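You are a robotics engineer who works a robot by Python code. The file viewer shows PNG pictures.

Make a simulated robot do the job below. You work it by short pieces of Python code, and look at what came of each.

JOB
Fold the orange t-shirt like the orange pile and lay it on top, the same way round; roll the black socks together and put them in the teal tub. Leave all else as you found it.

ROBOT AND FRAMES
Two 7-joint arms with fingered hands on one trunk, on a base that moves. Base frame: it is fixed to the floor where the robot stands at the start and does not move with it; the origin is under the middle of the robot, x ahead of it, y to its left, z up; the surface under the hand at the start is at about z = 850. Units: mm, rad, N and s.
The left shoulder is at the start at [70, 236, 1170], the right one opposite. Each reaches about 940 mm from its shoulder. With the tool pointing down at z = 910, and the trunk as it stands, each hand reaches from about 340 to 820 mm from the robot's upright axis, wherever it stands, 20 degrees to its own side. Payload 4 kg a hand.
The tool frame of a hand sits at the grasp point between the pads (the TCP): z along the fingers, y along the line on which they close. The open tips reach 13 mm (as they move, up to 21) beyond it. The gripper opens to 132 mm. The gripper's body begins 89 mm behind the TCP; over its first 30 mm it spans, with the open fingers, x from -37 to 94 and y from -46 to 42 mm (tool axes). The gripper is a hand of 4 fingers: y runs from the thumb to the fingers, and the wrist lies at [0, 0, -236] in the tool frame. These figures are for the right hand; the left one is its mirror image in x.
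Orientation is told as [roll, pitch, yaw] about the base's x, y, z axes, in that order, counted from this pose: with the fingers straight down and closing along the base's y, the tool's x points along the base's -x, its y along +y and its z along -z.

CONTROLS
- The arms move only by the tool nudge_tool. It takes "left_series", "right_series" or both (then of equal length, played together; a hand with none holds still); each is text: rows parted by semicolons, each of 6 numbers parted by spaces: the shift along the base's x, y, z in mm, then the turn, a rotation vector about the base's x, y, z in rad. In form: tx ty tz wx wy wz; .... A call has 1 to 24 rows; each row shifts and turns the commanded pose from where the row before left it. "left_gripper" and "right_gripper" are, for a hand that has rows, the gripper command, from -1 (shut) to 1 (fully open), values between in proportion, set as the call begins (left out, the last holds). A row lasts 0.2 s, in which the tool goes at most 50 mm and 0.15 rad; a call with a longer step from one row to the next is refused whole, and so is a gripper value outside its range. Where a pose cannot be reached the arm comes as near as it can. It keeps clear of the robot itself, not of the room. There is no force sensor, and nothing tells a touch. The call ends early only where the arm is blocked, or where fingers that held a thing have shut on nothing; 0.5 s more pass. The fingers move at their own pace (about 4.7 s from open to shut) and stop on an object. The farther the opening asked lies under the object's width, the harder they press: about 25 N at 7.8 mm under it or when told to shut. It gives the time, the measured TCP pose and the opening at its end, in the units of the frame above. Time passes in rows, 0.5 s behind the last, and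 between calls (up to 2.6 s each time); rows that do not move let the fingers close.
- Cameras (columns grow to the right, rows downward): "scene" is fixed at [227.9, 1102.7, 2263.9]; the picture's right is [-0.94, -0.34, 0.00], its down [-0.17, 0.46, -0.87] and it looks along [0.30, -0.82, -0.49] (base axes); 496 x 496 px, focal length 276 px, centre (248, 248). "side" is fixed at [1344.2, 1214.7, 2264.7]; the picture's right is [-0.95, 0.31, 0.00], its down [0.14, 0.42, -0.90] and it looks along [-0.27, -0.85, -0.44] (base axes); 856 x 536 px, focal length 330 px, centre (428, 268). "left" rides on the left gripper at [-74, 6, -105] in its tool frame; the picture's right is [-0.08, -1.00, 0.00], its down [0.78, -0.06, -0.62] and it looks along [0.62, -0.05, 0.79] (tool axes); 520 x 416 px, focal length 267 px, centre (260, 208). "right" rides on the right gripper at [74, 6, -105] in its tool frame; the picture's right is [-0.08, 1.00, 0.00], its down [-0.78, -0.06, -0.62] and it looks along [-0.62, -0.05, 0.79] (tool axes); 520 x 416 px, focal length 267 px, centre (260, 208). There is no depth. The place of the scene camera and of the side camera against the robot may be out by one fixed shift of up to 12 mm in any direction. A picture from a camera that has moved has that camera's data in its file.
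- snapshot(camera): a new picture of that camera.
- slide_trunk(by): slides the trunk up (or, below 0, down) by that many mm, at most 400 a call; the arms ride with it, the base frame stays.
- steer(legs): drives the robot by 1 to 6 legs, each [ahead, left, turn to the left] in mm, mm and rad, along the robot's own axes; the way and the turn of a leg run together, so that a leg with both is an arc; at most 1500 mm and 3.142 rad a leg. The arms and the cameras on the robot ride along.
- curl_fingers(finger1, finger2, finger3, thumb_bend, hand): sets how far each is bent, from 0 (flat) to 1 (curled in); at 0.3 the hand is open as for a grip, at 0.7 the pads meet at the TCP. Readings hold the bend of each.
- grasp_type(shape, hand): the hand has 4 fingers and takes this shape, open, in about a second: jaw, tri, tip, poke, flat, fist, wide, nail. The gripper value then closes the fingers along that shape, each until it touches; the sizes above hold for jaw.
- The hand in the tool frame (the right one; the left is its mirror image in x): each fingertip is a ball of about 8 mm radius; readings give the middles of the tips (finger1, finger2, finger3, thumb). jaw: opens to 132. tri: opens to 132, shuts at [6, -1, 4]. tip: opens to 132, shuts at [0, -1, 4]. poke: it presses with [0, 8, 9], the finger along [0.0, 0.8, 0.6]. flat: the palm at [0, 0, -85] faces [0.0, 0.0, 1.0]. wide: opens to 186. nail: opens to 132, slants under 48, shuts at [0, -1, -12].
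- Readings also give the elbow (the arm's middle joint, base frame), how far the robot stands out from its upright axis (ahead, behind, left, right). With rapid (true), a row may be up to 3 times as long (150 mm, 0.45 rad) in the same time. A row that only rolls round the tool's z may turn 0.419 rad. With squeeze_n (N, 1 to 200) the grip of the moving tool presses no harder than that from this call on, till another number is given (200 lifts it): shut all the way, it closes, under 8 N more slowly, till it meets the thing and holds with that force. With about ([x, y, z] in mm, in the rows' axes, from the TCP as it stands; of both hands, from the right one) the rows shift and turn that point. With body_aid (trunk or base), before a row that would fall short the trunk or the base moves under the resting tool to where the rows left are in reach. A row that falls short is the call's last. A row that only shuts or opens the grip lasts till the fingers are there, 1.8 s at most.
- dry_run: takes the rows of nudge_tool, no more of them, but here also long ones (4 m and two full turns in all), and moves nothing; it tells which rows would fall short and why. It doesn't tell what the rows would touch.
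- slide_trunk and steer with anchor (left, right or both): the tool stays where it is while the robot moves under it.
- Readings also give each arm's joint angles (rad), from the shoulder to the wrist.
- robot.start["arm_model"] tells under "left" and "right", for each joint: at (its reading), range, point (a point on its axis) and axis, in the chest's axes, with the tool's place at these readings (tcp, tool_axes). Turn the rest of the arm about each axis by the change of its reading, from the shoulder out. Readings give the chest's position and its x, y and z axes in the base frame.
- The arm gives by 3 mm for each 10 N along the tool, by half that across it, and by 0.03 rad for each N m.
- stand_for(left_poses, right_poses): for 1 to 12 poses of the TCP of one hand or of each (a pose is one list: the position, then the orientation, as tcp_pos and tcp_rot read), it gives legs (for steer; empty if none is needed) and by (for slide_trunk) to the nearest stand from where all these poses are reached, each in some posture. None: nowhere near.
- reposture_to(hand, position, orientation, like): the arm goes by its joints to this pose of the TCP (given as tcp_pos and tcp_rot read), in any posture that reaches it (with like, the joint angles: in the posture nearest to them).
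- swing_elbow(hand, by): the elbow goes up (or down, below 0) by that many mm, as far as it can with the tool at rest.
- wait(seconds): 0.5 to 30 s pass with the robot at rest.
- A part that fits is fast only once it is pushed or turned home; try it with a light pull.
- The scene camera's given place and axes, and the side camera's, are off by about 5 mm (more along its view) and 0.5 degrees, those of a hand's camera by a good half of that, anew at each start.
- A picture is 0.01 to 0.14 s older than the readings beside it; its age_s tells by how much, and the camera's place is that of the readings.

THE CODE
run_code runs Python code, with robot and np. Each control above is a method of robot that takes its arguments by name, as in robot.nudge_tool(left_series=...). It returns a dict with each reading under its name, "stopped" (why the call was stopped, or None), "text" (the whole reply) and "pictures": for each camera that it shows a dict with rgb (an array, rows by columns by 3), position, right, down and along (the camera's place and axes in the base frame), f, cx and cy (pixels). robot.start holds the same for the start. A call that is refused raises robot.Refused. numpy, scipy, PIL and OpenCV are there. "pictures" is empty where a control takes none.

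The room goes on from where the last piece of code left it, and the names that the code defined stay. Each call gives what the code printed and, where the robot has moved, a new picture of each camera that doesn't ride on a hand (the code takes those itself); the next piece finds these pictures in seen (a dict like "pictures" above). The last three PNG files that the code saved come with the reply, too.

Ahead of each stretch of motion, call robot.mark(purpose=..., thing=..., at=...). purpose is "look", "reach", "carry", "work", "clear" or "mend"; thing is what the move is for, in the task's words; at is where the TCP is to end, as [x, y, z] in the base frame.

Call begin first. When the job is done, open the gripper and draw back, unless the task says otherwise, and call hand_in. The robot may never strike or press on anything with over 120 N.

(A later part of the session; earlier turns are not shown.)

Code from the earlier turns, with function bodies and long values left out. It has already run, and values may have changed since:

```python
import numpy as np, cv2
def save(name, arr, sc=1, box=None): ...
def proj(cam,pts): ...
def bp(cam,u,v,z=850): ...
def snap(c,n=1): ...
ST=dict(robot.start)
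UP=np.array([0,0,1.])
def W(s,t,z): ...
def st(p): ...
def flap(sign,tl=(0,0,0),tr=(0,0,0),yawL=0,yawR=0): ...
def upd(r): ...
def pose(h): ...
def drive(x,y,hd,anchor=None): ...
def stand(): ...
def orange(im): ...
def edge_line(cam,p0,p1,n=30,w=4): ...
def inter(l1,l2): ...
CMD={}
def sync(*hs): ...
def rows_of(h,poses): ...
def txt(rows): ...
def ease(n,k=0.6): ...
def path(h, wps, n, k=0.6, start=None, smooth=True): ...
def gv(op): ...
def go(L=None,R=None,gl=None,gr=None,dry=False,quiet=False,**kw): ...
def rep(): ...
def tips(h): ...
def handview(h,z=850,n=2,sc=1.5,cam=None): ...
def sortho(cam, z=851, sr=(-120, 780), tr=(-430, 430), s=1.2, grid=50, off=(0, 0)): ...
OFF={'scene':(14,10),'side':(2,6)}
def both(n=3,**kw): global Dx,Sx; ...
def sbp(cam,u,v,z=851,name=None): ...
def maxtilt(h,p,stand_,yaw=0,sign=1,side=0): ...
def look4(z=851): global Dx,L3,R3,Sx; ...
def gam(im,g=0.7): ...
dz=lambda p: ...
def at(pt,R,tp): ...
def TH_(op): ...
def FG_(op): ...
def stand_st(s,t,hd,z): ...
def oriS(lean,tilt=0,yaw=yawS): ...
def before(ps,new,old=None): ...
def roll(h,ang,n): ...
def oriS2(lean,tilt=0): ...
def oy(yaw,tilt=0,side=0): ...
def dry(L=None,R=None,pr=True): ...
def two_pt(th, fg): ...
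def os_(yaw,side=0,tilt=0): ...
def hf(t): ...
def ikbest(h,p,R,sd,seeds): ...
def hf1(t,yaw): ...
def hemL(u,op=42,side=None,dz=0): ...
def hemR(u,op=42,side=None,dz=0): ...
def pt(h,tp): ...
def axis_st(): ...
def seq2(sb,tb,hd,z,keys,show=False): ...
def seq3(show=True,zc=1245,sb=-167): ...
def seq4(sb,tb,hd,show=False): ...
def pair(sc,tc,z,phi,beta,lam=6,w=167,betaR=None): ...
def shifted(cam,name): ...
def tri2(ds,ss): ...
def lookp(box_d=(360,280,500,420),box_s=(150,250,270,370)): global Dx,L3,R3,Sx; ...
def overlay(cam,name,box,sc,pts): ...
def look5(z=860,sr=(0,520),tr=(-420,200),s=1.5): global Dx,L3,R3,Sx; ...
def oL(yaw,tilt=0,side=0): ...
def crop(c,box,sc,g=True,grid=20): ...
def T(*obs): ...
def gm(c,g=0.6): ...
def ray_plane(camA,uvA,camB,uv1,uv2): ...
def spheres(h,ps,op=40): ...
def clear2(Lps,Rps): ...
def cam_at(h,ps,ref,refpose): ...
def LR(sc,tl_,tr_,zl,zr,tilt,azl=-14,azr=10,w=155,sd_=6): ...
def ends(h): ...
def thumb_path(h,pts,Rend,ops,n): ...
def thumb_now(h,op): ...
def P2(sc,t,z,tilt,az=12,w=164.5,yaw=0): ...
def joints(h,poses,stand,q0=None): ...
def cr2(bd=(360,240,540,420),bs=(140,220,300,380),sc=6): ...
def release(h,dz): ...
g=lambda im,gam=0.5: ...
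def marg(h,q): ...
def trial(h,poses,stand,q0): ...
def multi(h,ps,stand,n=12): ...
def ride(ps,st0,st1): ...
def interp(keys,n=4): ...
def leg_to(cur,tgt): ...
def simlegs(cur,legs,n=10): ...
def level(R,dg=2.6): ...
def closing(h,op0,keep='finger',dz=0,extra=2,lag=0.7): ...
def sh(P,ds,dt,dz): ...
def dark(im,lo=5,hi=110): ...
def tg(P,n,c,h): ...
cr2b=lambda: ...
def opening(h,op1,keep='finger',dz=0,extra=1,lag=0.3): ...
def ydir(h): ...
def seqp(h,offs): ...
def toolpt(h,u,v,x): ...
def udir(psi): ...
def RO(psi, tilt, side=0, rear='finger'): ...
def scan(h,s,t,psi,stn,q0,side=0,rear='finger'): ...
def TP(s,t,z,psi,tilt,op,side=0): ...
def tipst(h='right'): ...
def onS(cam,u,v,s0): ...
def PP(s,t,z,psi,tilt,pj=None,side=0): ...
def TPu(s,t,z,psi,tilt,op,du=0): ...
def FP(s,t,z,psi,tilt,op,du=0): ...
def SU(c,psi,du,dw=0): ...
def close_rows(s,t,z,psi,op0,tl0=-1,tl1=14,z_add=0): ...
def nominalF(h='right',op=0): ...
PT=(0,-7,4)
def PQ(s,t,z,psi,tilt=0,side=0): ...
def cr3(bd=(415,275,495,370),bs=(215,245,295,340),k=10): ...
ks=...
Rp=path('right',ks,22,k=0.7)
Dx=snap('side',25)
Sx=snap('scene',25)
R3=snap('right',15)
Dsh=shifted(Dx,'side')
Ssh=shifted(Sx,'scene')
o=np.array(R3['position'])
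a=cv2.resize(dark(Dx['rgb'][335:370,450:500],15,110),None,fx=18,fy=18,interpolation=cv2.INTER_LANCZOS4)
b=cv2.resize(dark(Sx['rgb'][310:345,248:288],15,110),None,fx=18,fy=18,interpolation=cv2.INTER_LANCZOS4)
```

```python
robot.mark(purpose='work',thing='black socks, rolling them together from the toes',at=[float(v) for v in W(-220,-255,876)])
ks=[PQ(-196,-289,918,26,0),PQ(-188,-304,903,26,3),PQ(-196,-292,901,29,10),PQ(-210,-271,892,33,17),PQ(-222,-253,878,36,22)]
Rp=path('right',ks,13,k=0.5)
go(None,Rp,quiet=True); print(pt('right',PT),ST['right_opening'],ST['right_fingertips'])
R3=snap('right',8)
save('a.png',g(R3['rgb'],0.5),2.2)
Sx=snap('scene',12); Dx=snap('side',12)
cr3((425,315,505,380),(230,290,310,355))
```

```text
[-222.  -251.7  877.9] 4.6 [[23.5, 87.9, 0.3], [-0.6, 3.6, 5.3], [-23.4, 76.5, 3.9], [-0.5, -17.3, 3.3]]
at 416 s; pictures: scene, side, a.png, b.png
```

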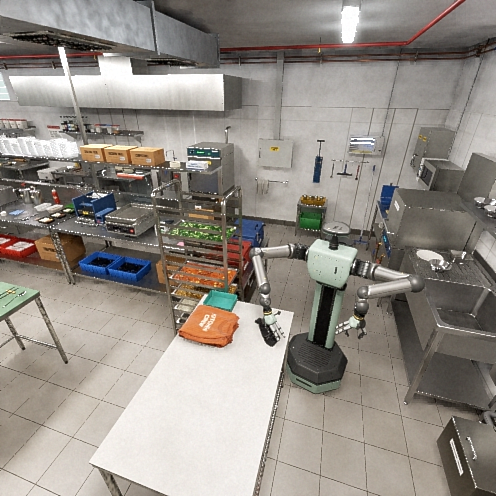

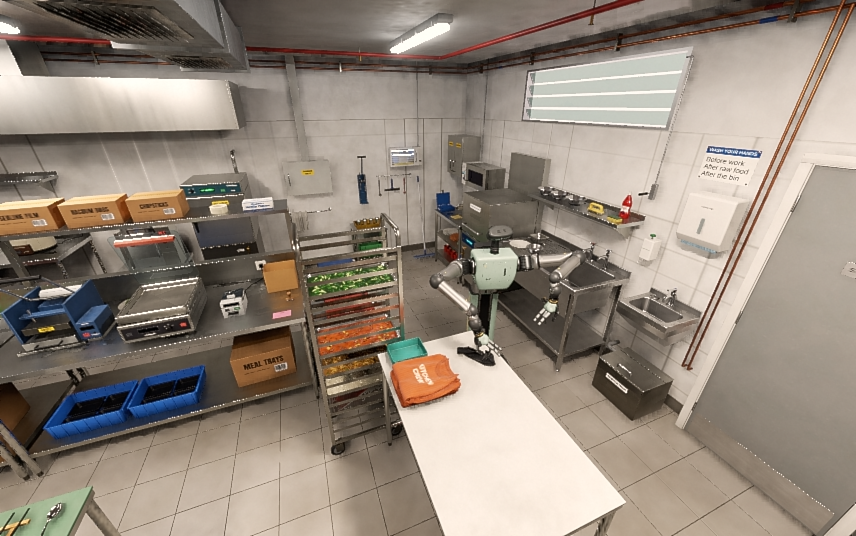

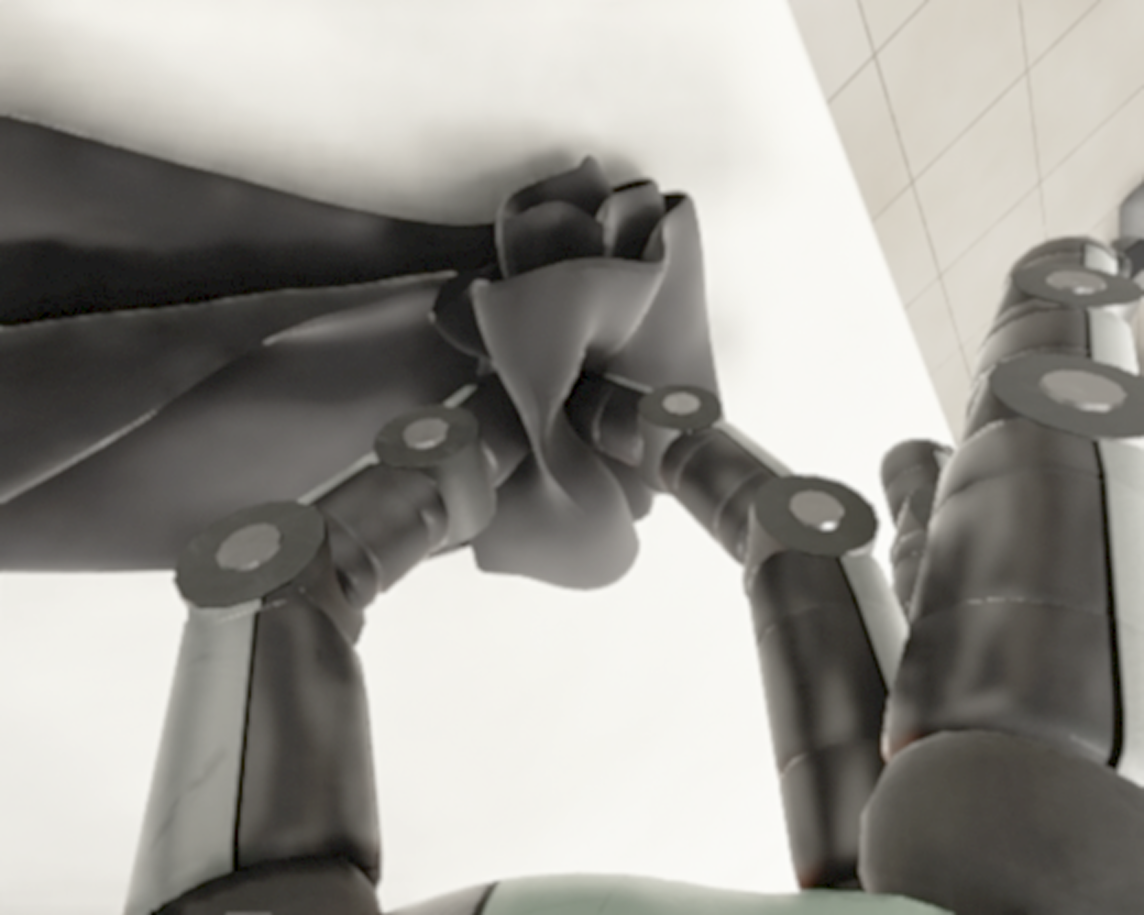

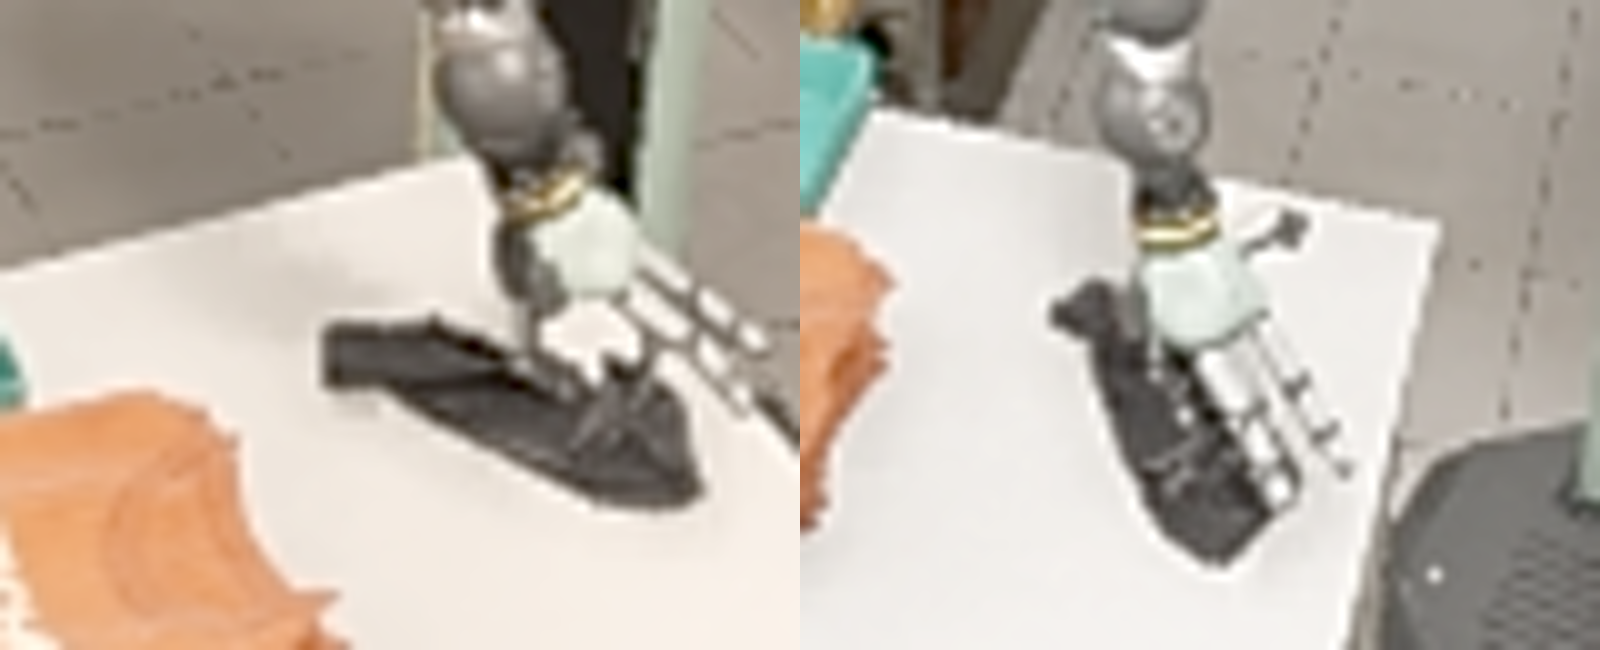

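```python
a=sortho(Dx,855,(-420,-120),(-360,-60),2.5,50,OFF['side']); b=sortho(Sx,855,(-420,-120),(-360,-60),2.5,50,OFF['scene']); c=sortho(R3,857,(-420,-120),(-360,-60),2.5,50)
save('c.png',g(np.hstack([a,b,c]),0.55),0.85)
print([np.round(st(bp(R3,u/2.2,v/2.2,z))) for u,v,z in[(690,195,858),(588,158,860),(490,225,853),(0,115,853),(170,570,853),(0,570,853)]])
```

```text
[array([-223., -311.]), array([-248., -297.]), array([-251., -274.]), array([-319., -231.]), array([-253., -159.]), array([-281., -145.])]
at 416 s; pictures: c.png
```

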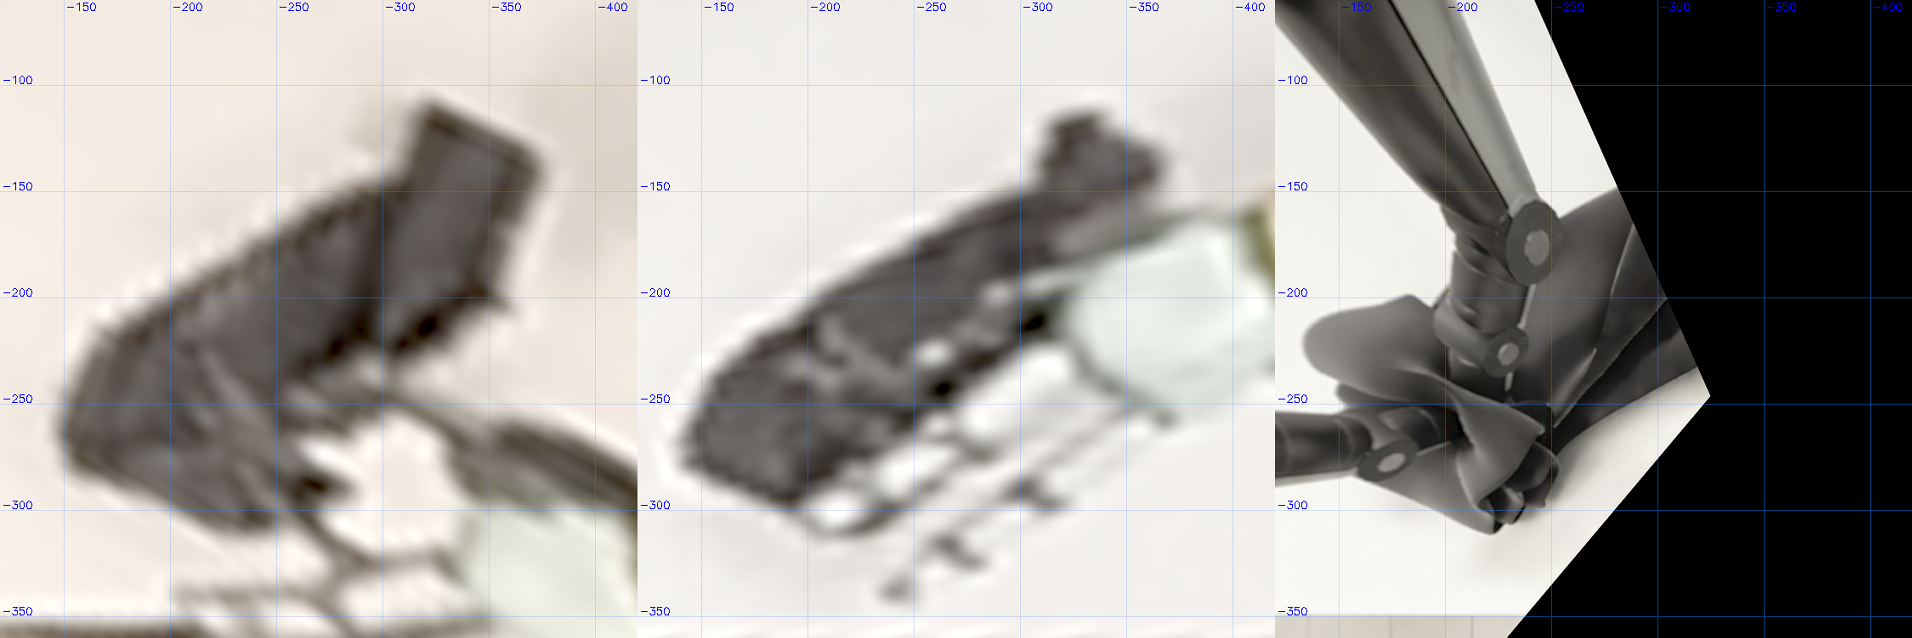

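```python
psi=36
pre=[PQ(-220.5,-249.5,875,psi,19),PQ(-219,-247,872.5,psi,15),PQ(-219,-246.5,871,psi,11)]
go(None,pre,quiet=True)
p,R=CMD['right']; f=p+R@np.array([0,3.6,5.3]); F0=(*st(f),f[2]); print(np.round(F0,1))
def FQ(F0,du,z,psi,tilt,op,dw=0):
    p,R=at(W(F0[0],F0[1],z),RO(psi,tilt),(0,op/2+7.5,5.3)); u=udir(psi); return (p+u*du+np.cross(UP,u)*dw,R)
seq=[(2,871.5,7,4),(4,870.5,3,9),(5,870,0,14.5),(6,870,-1,20),(6,872,-1,25.5),(6,879,-1,31),(5,890,-1,36.5),(2,901,-1,42),(-8,909,-2,42),(-24,911,-2,42),(-40,910,-2,42),(-50,908,-2,42)]
Rp=[FQ(F0,du,z,psi-max(0,i-7)*1.5,tl,op) for i,(du,z,tl,op) in enumerate(seq)]
go(None,Rp,None,42,quiet=True)
print(tipst(),ST['right_opening'])
R3=snap('right',8)
save('a.png',g(R3['rgb'],0.5),2.2)
Sx=snap('scene',12); Dx=snap('side',12)
def orth3(sr,tr,z=862):
    a=sortho(Dx,z,sr,tr,2.5,50,OFF['side']); b=sortho(Sx,z,sr,tr,2.5,50,OFF['scene']); c=sortho(R3,z,sr,tr,2.5,50)
    save('c.png',g(np.hstack([a,b,c]),0.55),0.85)
orth3((-400,-100),(-360,-80))
```

```text
[-212.7 -255.1  871.7]
[[-170.9 -373.9  922.2]
 [-187.  -298.4  908.1]
 [-130.6 -351.1  922.7]
 [-216.7 -246.8  911.7]] 42.3
at 420 s; pictures: scene, side, a.png, c.png
```

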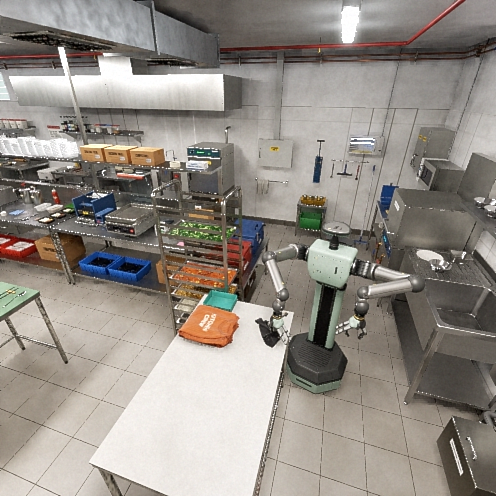

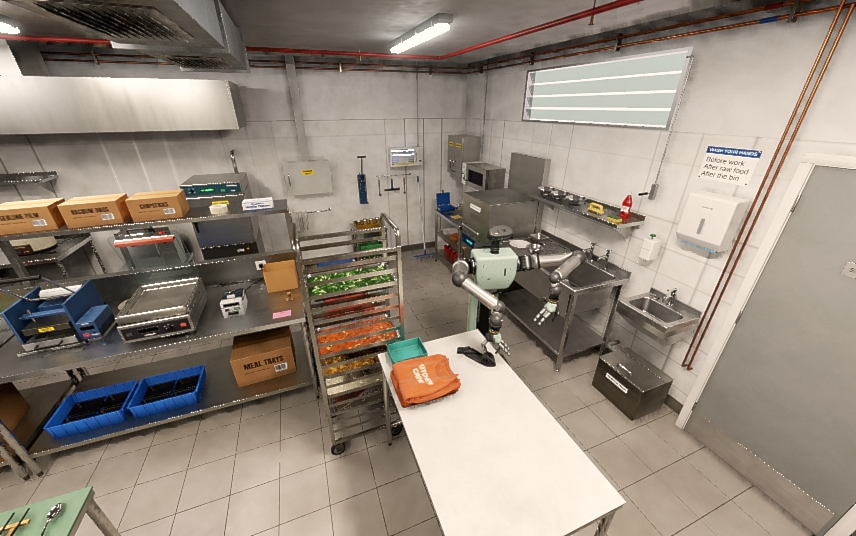

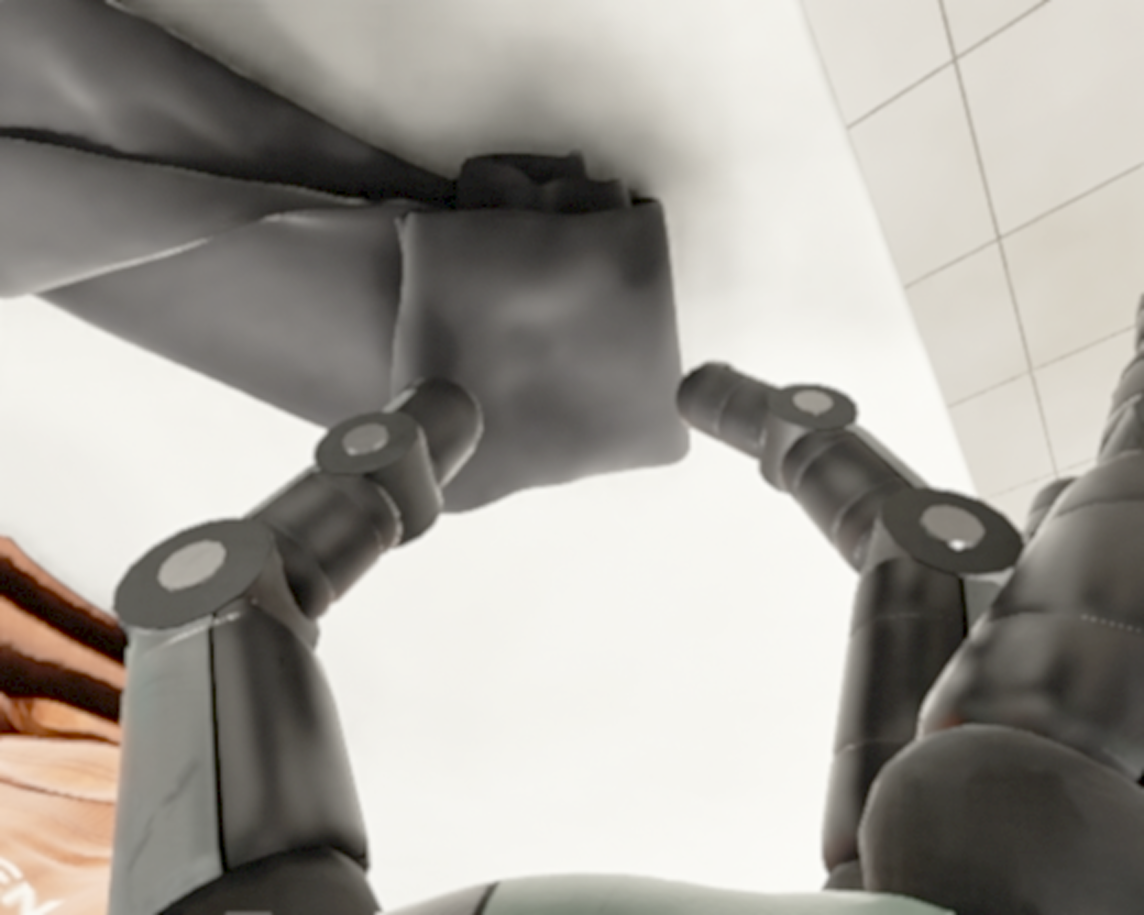

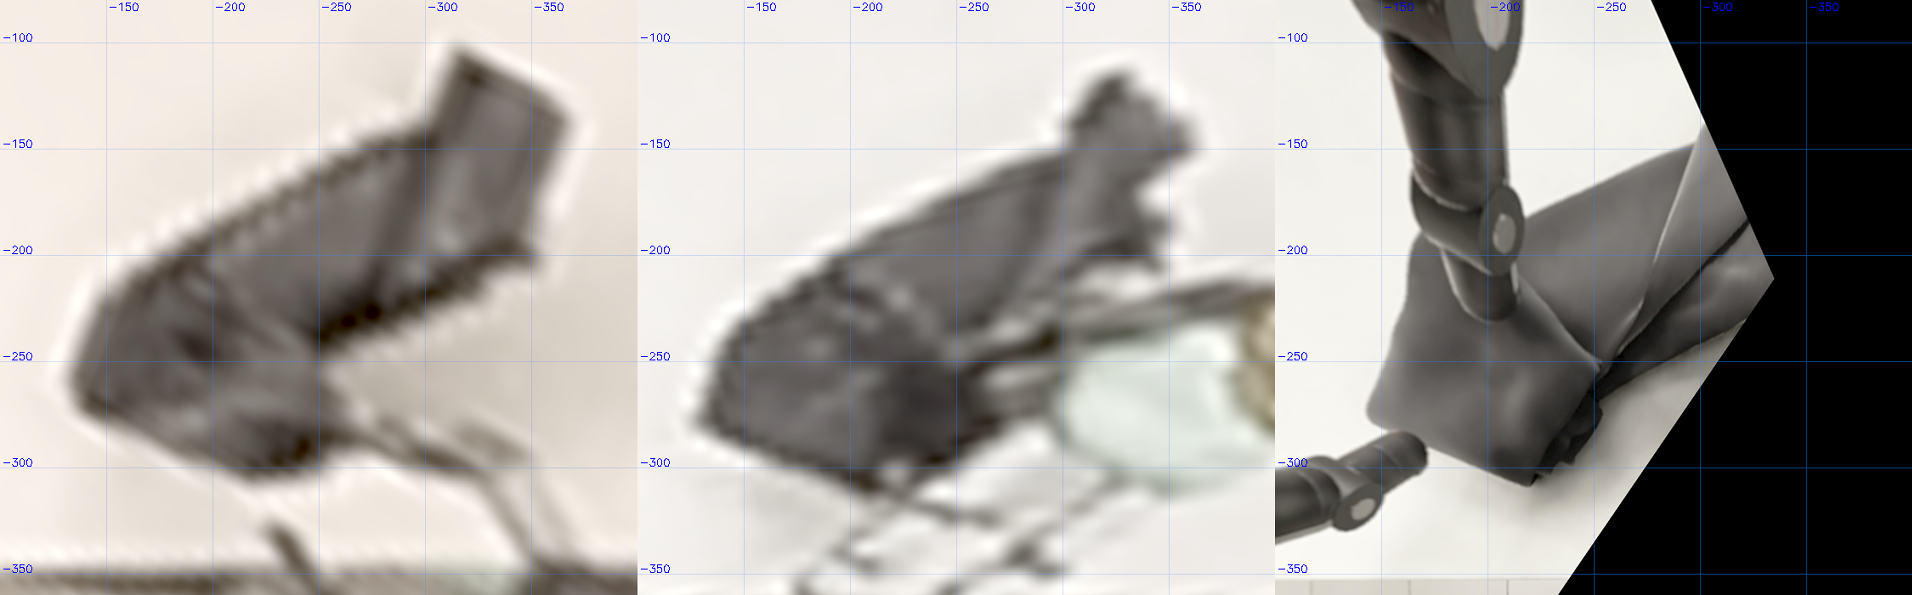

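```python
c3=(-184,-293); psi=25
s_,t_=SU(c3,psi,40)
Rp=path('right',[TP(s_,t_,892,psi,-3,42),TP(s_,t_,865,psi,-3.5,42)],7,k=0.5)
go(None,Rp,quiet=True)
print(tipst(),pose('right')[0]-CMD['right'][0])
R4=snap('right',3)
Rp2=close_rows(s_,t_,865,psi,42,-3.5,12,2)
Rp2.append((Rp2[-1][0]+UP*2,Rp2[-1][1]))
go(None,Rp2,None,0,quiet=True)
print(tipst(),ST['right_opening'],ST['right_bend'],ST['right_fingertips'])
R3=snap('right',5)
save('a.png',g(np.hstack([R4['rgb'],R3['rgb']]),0.5),1.7)
```

```text
[[-165.4 -386.7  873.5]
 [-174.8 -309.7  861.7]
 [-123.3 -367.6  874.1]
 [-199.7 -255.8  867.1]] [1.2 0.2 2. ]
[[-178.  -357.9  903.2]
 [-193.5 -271.5  870.6]
 [-137.3 -337.3  902.2]
 [-201.  -254.   869.5]] 0.7 [0.07, 0.69, 0.07, 0.69] [[22.7, 98.2, -8.5], [0.0, 8.4, 5.7], [-22.9, 96.7, -7.9], [-0.7, -10.4, 2.8]]
at 424 s; pictures: scene, side, a.png
```

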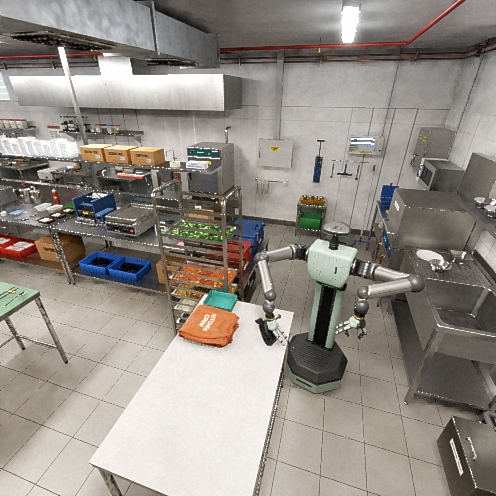

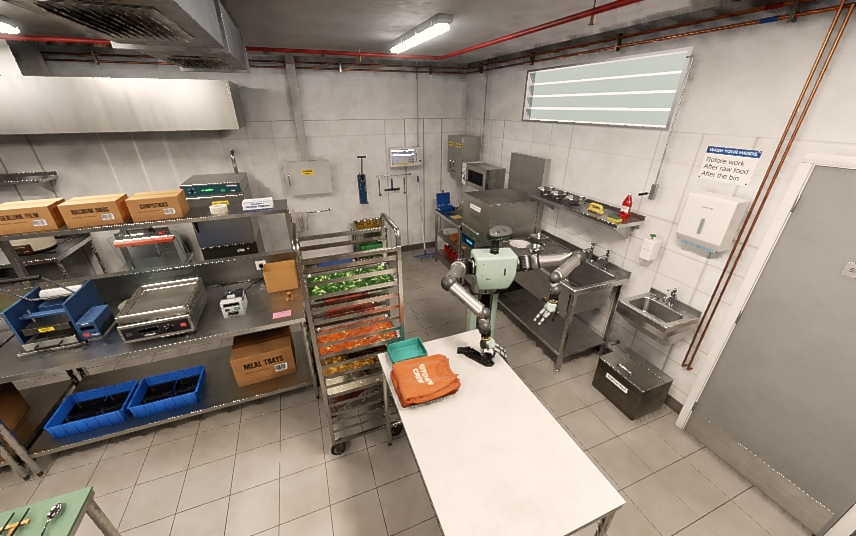

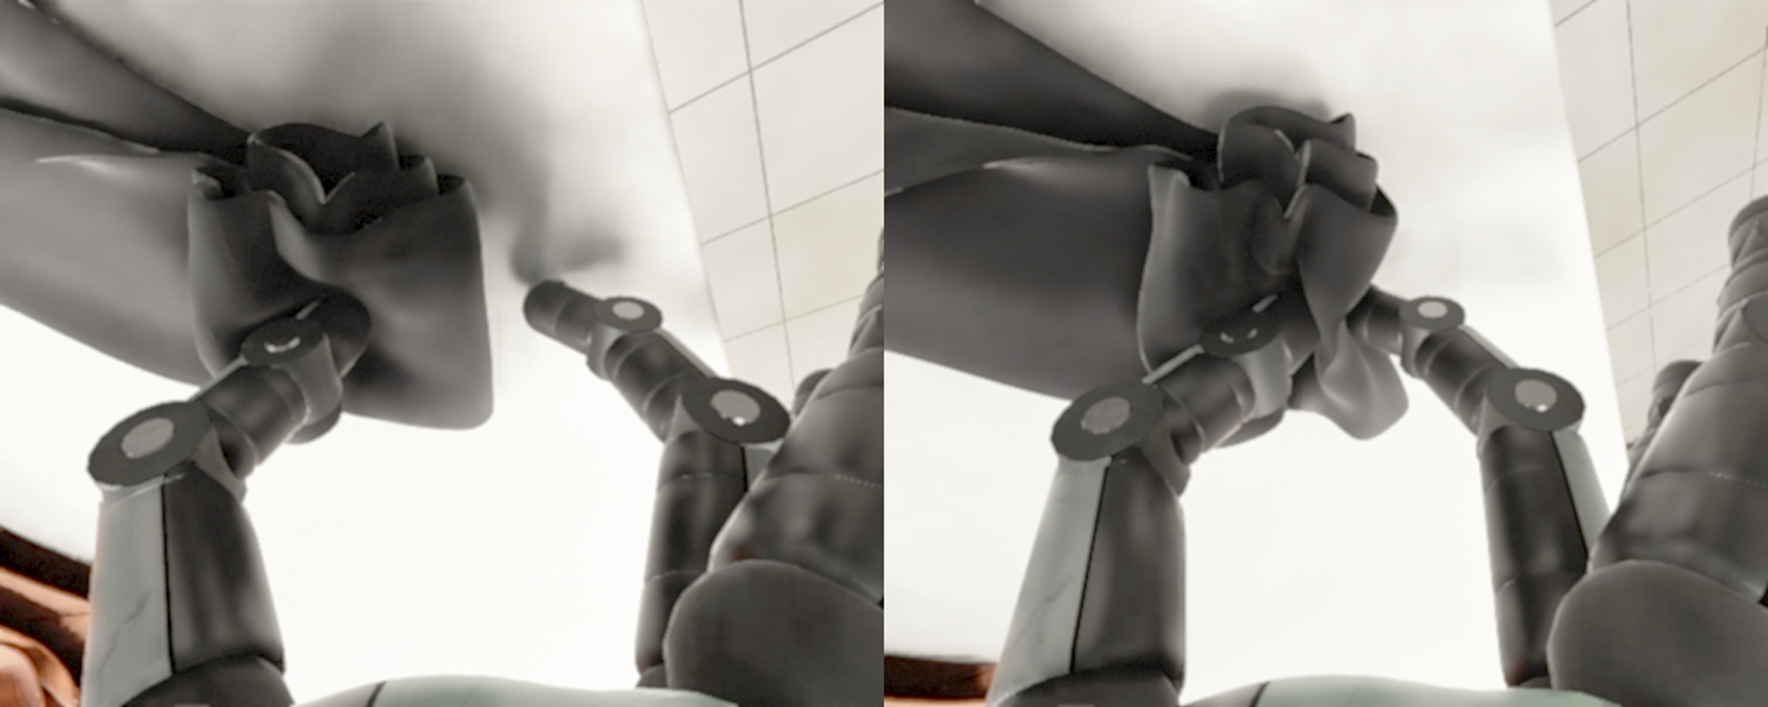

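```python
PT=(0,-1,4.3)
ks=[PQ(-200,-258,890,27,17),PQ(-213,-242,906,36,26),PQ(-234,-220,904,47,31),PQ(-254,-204,890,55,30)]
Rp=path('right',ks,11,k=0.5)
go(None,Rp,quiet=True); print(pt('right',PT),ST['right_opening'],ST['right_fingertips'])
R3=snap('right',8)
save('a.png',g(R3['rgb'],0.5),2.2)
Sx=snap('scene',12); Dx=snap('side',12)
orth3((-400,-100),(-360,-80))
```

```text
[-254.1 -202.7  889.8] 0.7 [[22.9, 77.5, 3.3], [0.0, 8.4, 5.7], [-23.0, 77.9, 4.1], [-0.7, -10.4, 2.8]]
at 430 s; pictures: scene, side, a.png, c.png
```

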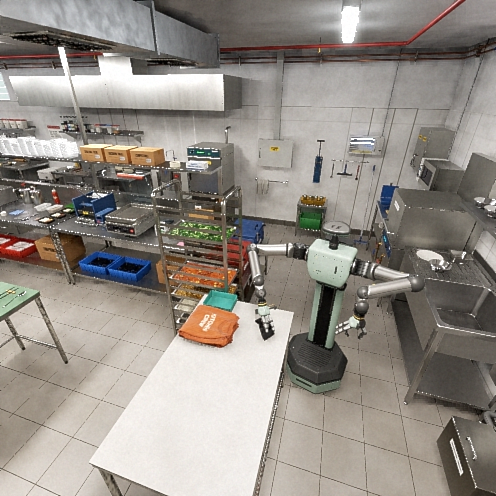

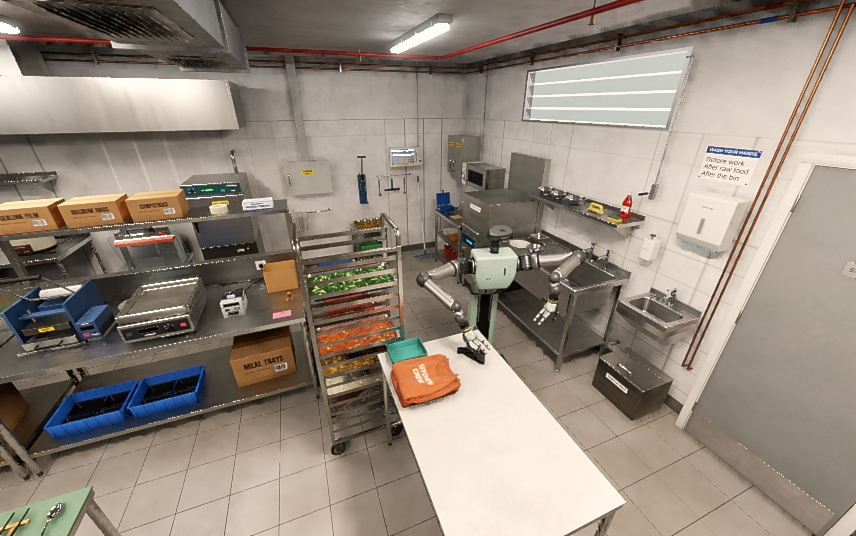

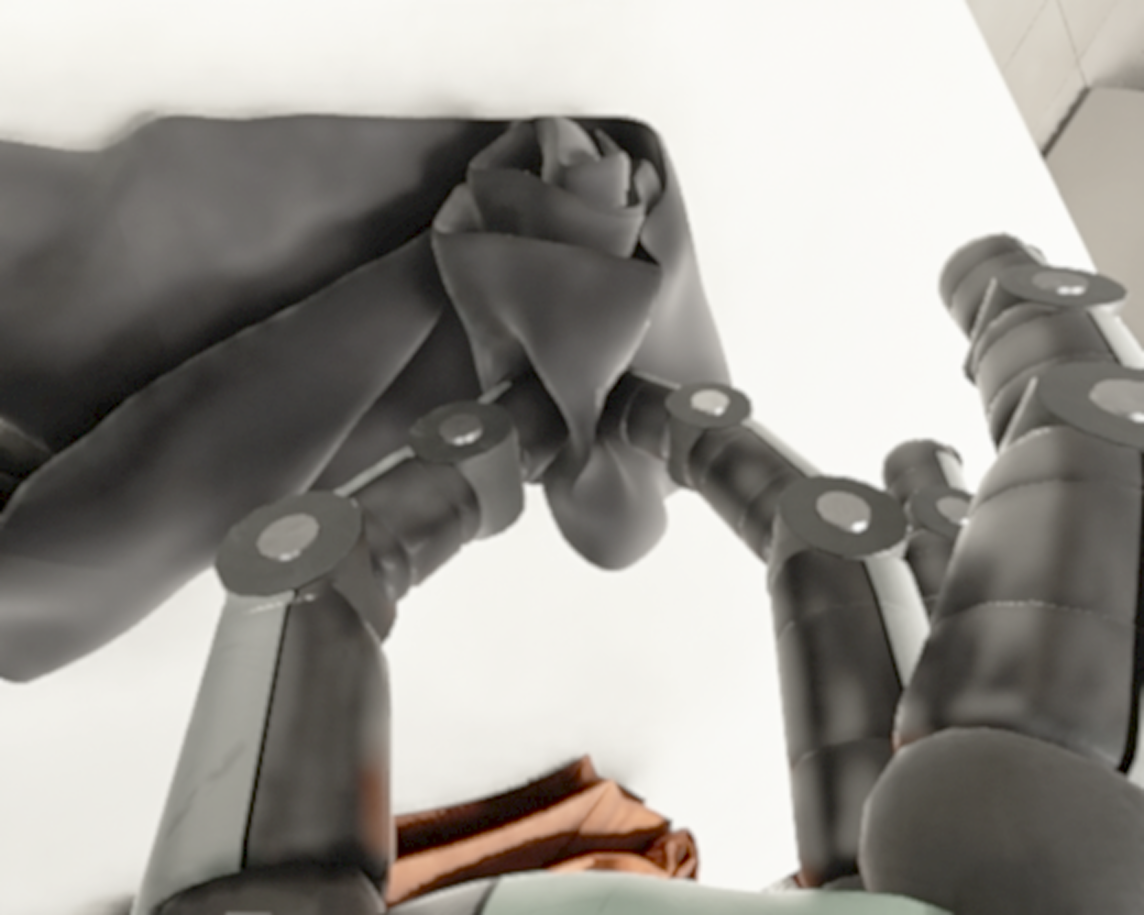

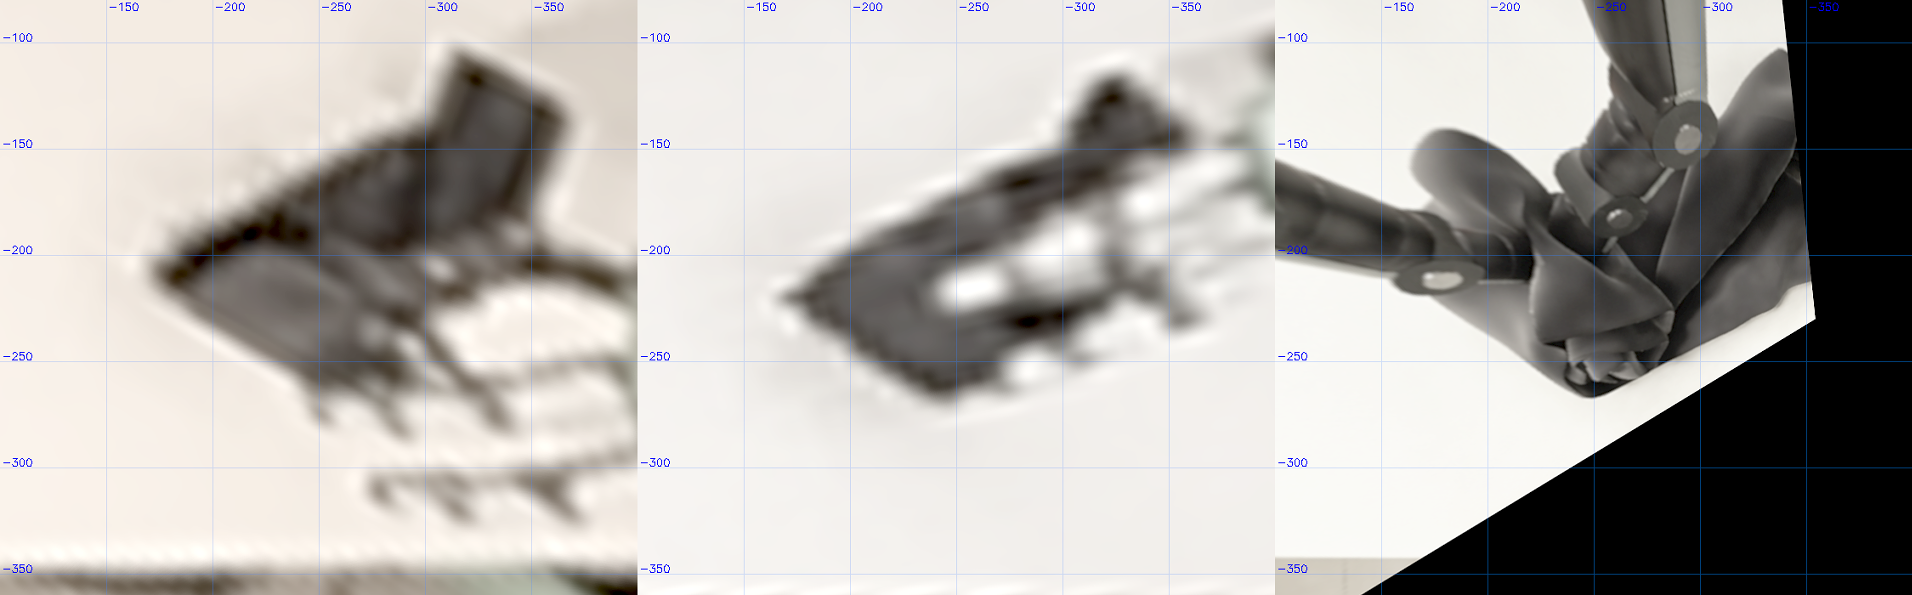

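```python
psi=55
pre=[PQ(-257,-201,886,psi,27),PQ(-260,-199,881,psi,21),PQ(-261.5,-198,877.5,psi,14)]
go(None,pre,quiet=True)
p,R=CMD['right']; f=p+R@np.array([0,8.4,5.7]); F0=(*st(f),f[2]); print(np.round(F0,1))
seq=[(1,877,9,3),(3,876,4,8),(4,875,0,13.5),(5,875,-1,19),(5,877,-1,24.5),(5,885,-1,30),(4,897,-1,35.5),(1,909,-1,41),(-10,917,-2,46),(-28,919,-2,46),(-46,918,-2,46),(-58,916,-2,46)]
Rp=[FQ(F0,du,z,psi-max(0,i-7)*3,tl,op) for i,(du,z,tl,op) in enumerate(seq)]
go(None,Rp,None,46,quiet=True)
print(tipst(),ST['right_opening'])
R3=snap('right',8)
save('a.png',g(R3['rgb'],0.5),2.2)
Sx=snap('scene',12); Dx=snap('side',12)
orth3((-420,-120),(-330,-50),866)
```

```text
[-253.8 -203.4  878.4]
[[-181.7 -314.2  930.8]
 [-214.6 -246.   915.7]
 [-148.  -283.5  930.4]
 [-257.3 -199.1  918.2]] 45.6
at 434 s; pictures: scene, side, a.png, c.png
```

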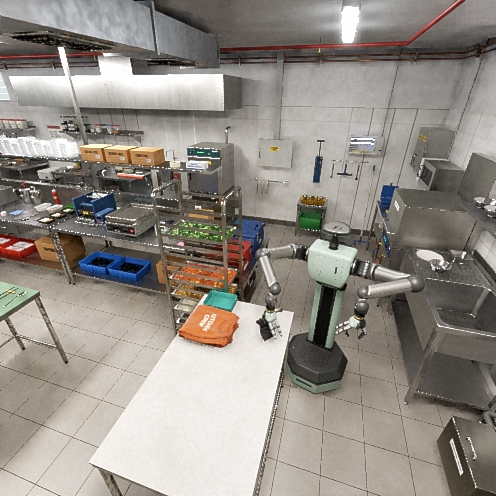

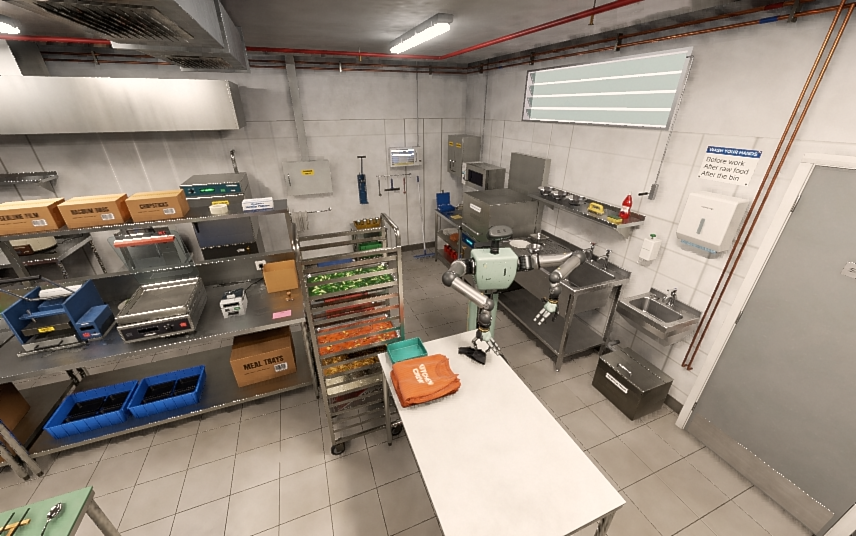

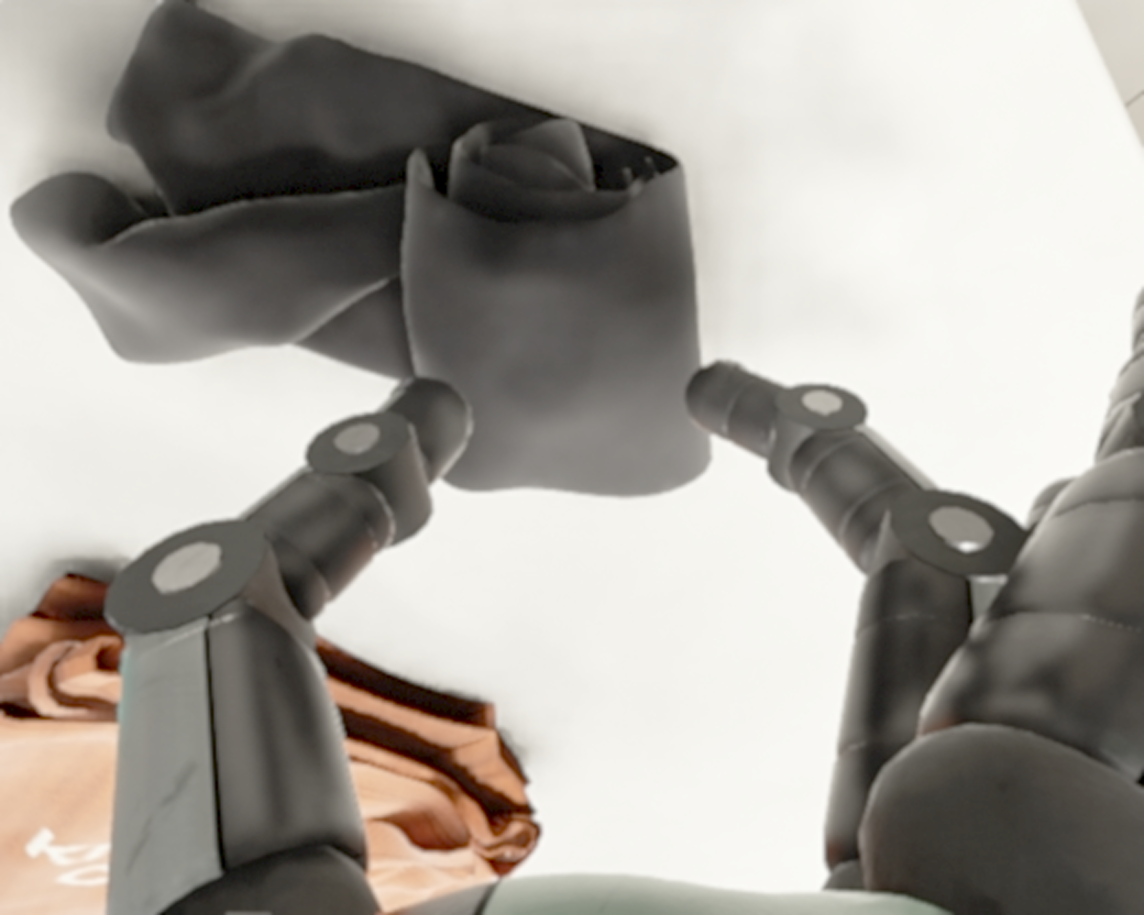

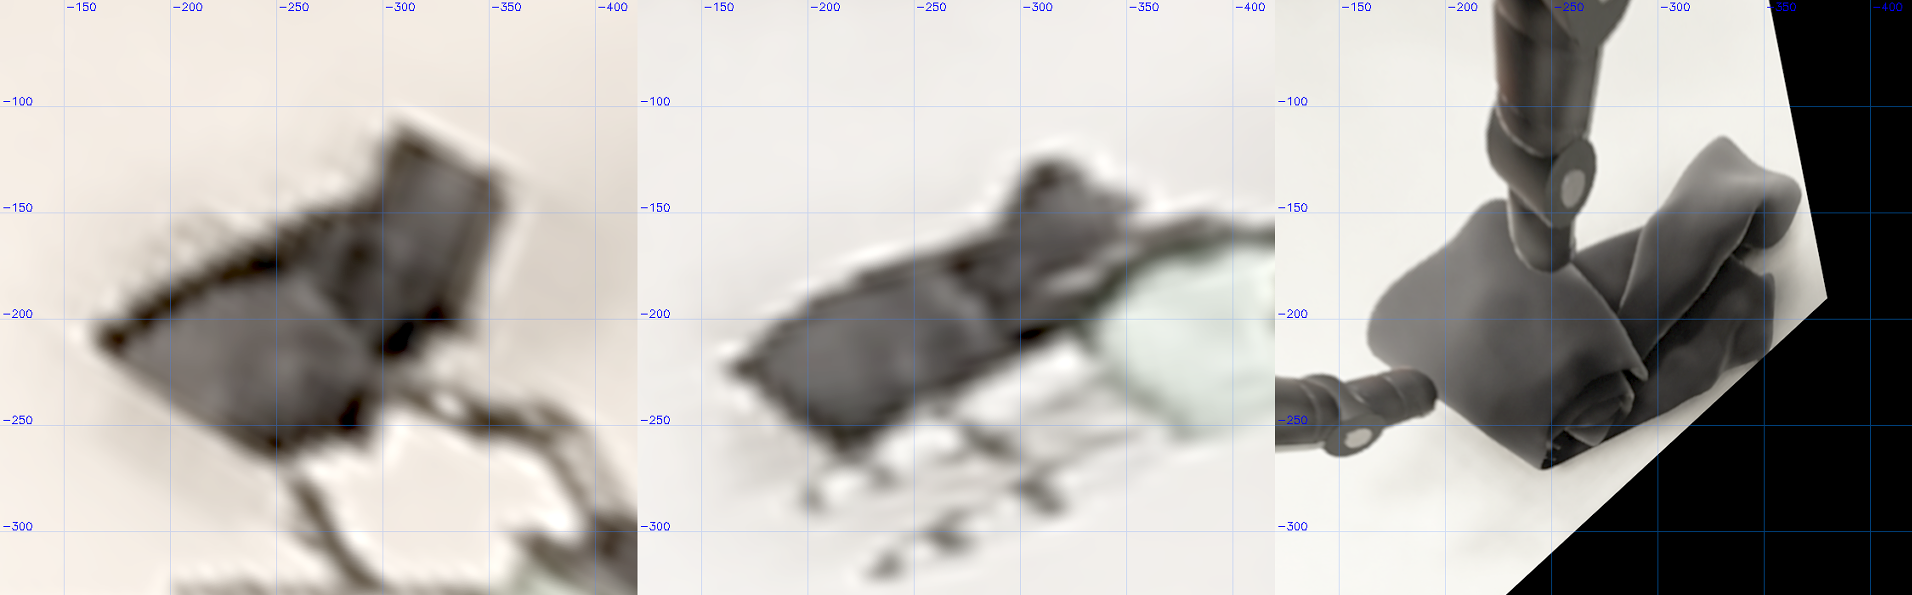

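```python
c3=(-208,-243); psi=38
s_,t_=SU(c3,psi,43)
Rp=path('right',[TP(s_,t_,900,psi,-5,46),TP(s_,t_,868,psi,-5.5,46)],7,k=0.5)
go(None,Rp,quiet=True)
print(tipst(),pose('right')[0]-CMD['right'][0])
R4=snap('right',3)
Rp2=close_rows(s_,t_,868,psi,46,-5.5,12,2)
Rp2.append((Rp2[-1][0]+UP*2,Rp2[-1][1]))
go(None,Rp2,None,0,quiet=True)
print(tipst(),ST['right_opening'],ST['right_bend'],ST['right_fingertips'],pt('right',PT))
R3=snap('right',5)
save('a.png',g(np.hstack([R4['rgb'],R3['rgb']]),0.5),1.7)
```

```text
[[-168.  -329.9  872.9]
 [-195.7 -258.6  862.9]
 [-131.8 -302.1  872.6]
 [-234.2 -208.6  869.8]] [0.2 0.6 3.2]
[[-192.6 -299.7  902.4]
 [-230.5 -213.3  875.9]
 [-154.8 -273.2  902.2]
 [-243.4 -197.   872. ]] 13.3 [0.1, 0.75, 0.09, 0.59] [[23.5, 92.1, -4.9], [-0.2, -2.7, 2.2], [-22.6, 94.6, -4.5], [-0.1, -23.9, 1.7]] [-229.3 -215.1  874.2]
at 438 s; pictures: scene, side, a.png
```

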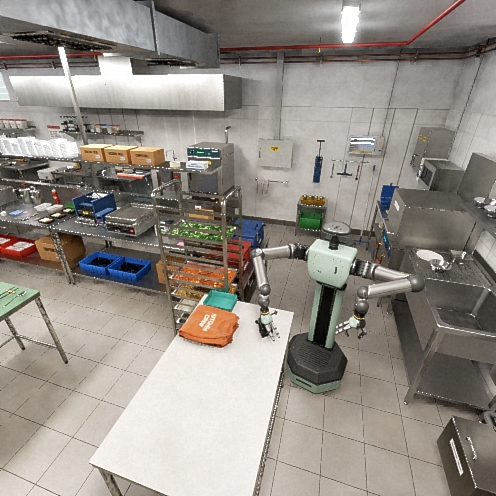

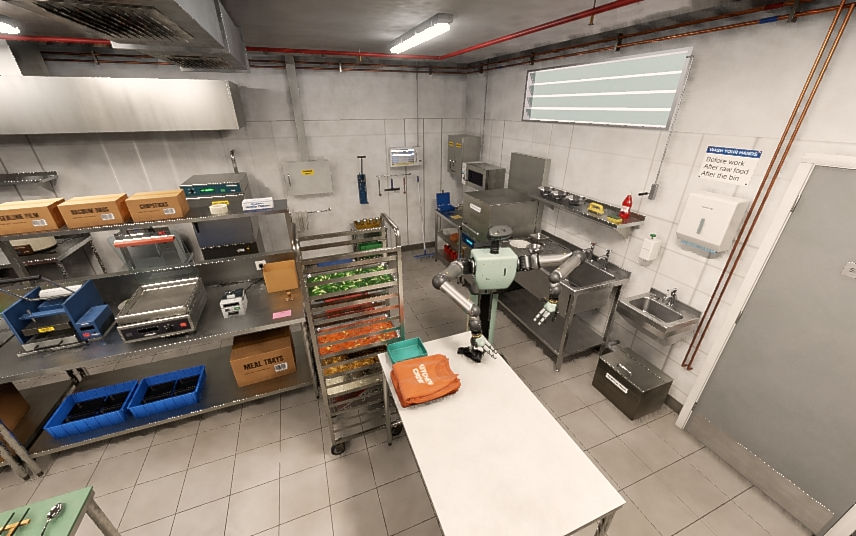

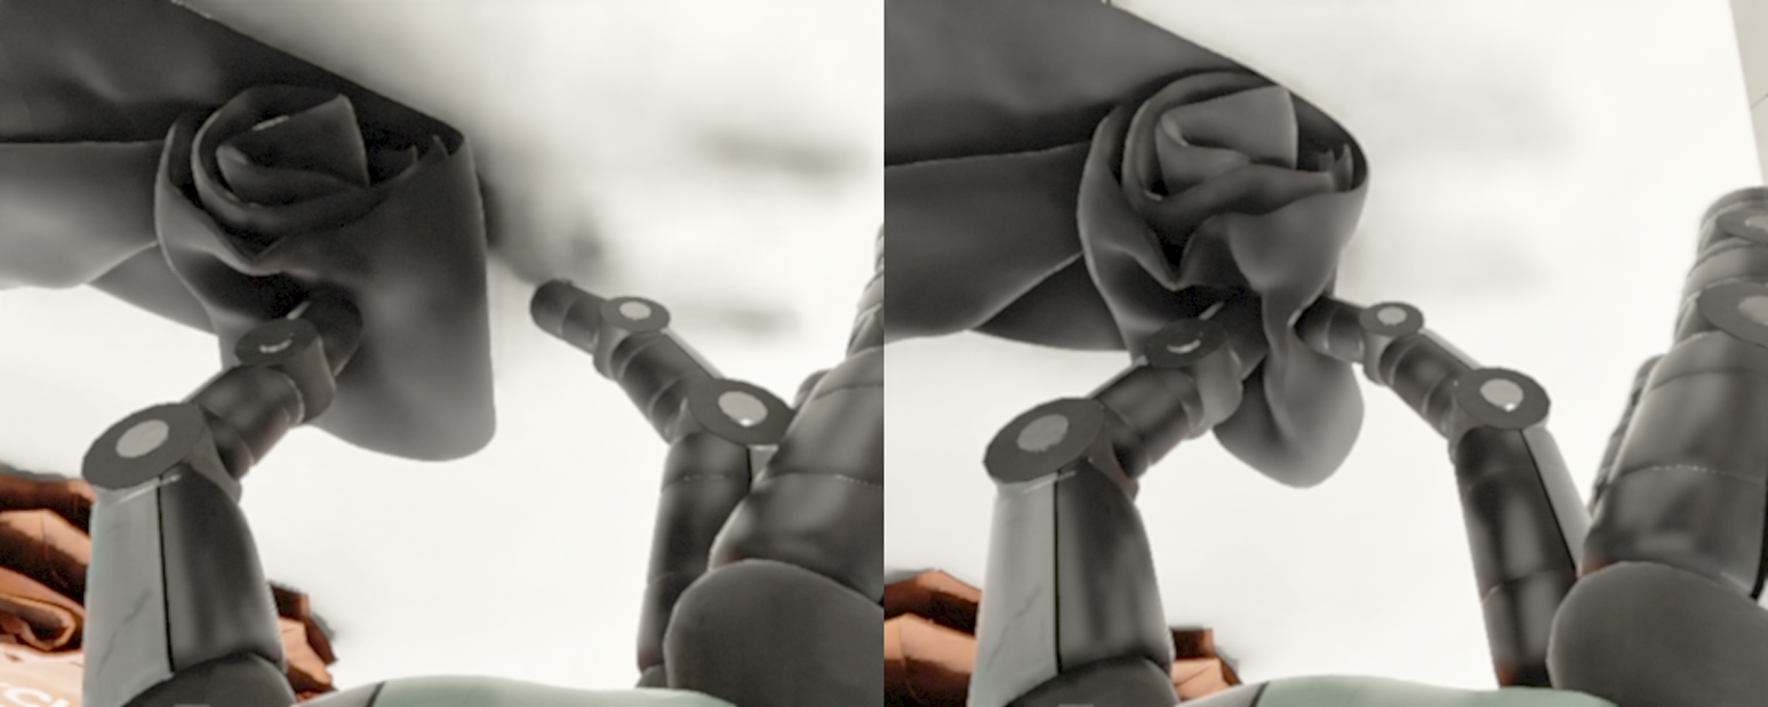

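```python
PT=(0,-13.3,2)
print(pt('right',PT))
ks=[PQ(-240,-203,894,40,18),PQ(-253,-193,908,45,27),PQ(-274,-181,906,51,32),PQ(-294,-170,893,55,31)]
Rp=path('right',ks,10,k=0.5)
go(None,Rp,quiet=True); print(pt('right',PT),ST['right_opening'],ST['right_fingertips'])
R3=snap('right',8)
save('a.png',g(R3['rgb'],0.5),2.2)
Sx=snap('scene',12); Dx=snap('side',12)
orth3((-440,-140),(-330,-50),866)
```

```text
[-237.1 -205.2  873.9]
[-294.5 -169.1  893. ] 9.5 [[22.6, 88.5, -0.5], [0.3, -2.1, 3.3], [-22.6, 88.6, -0.9], [-0.4, -22.2, 1.9]]
at 441 s; pictures: scene, side, a.png, c.png
```

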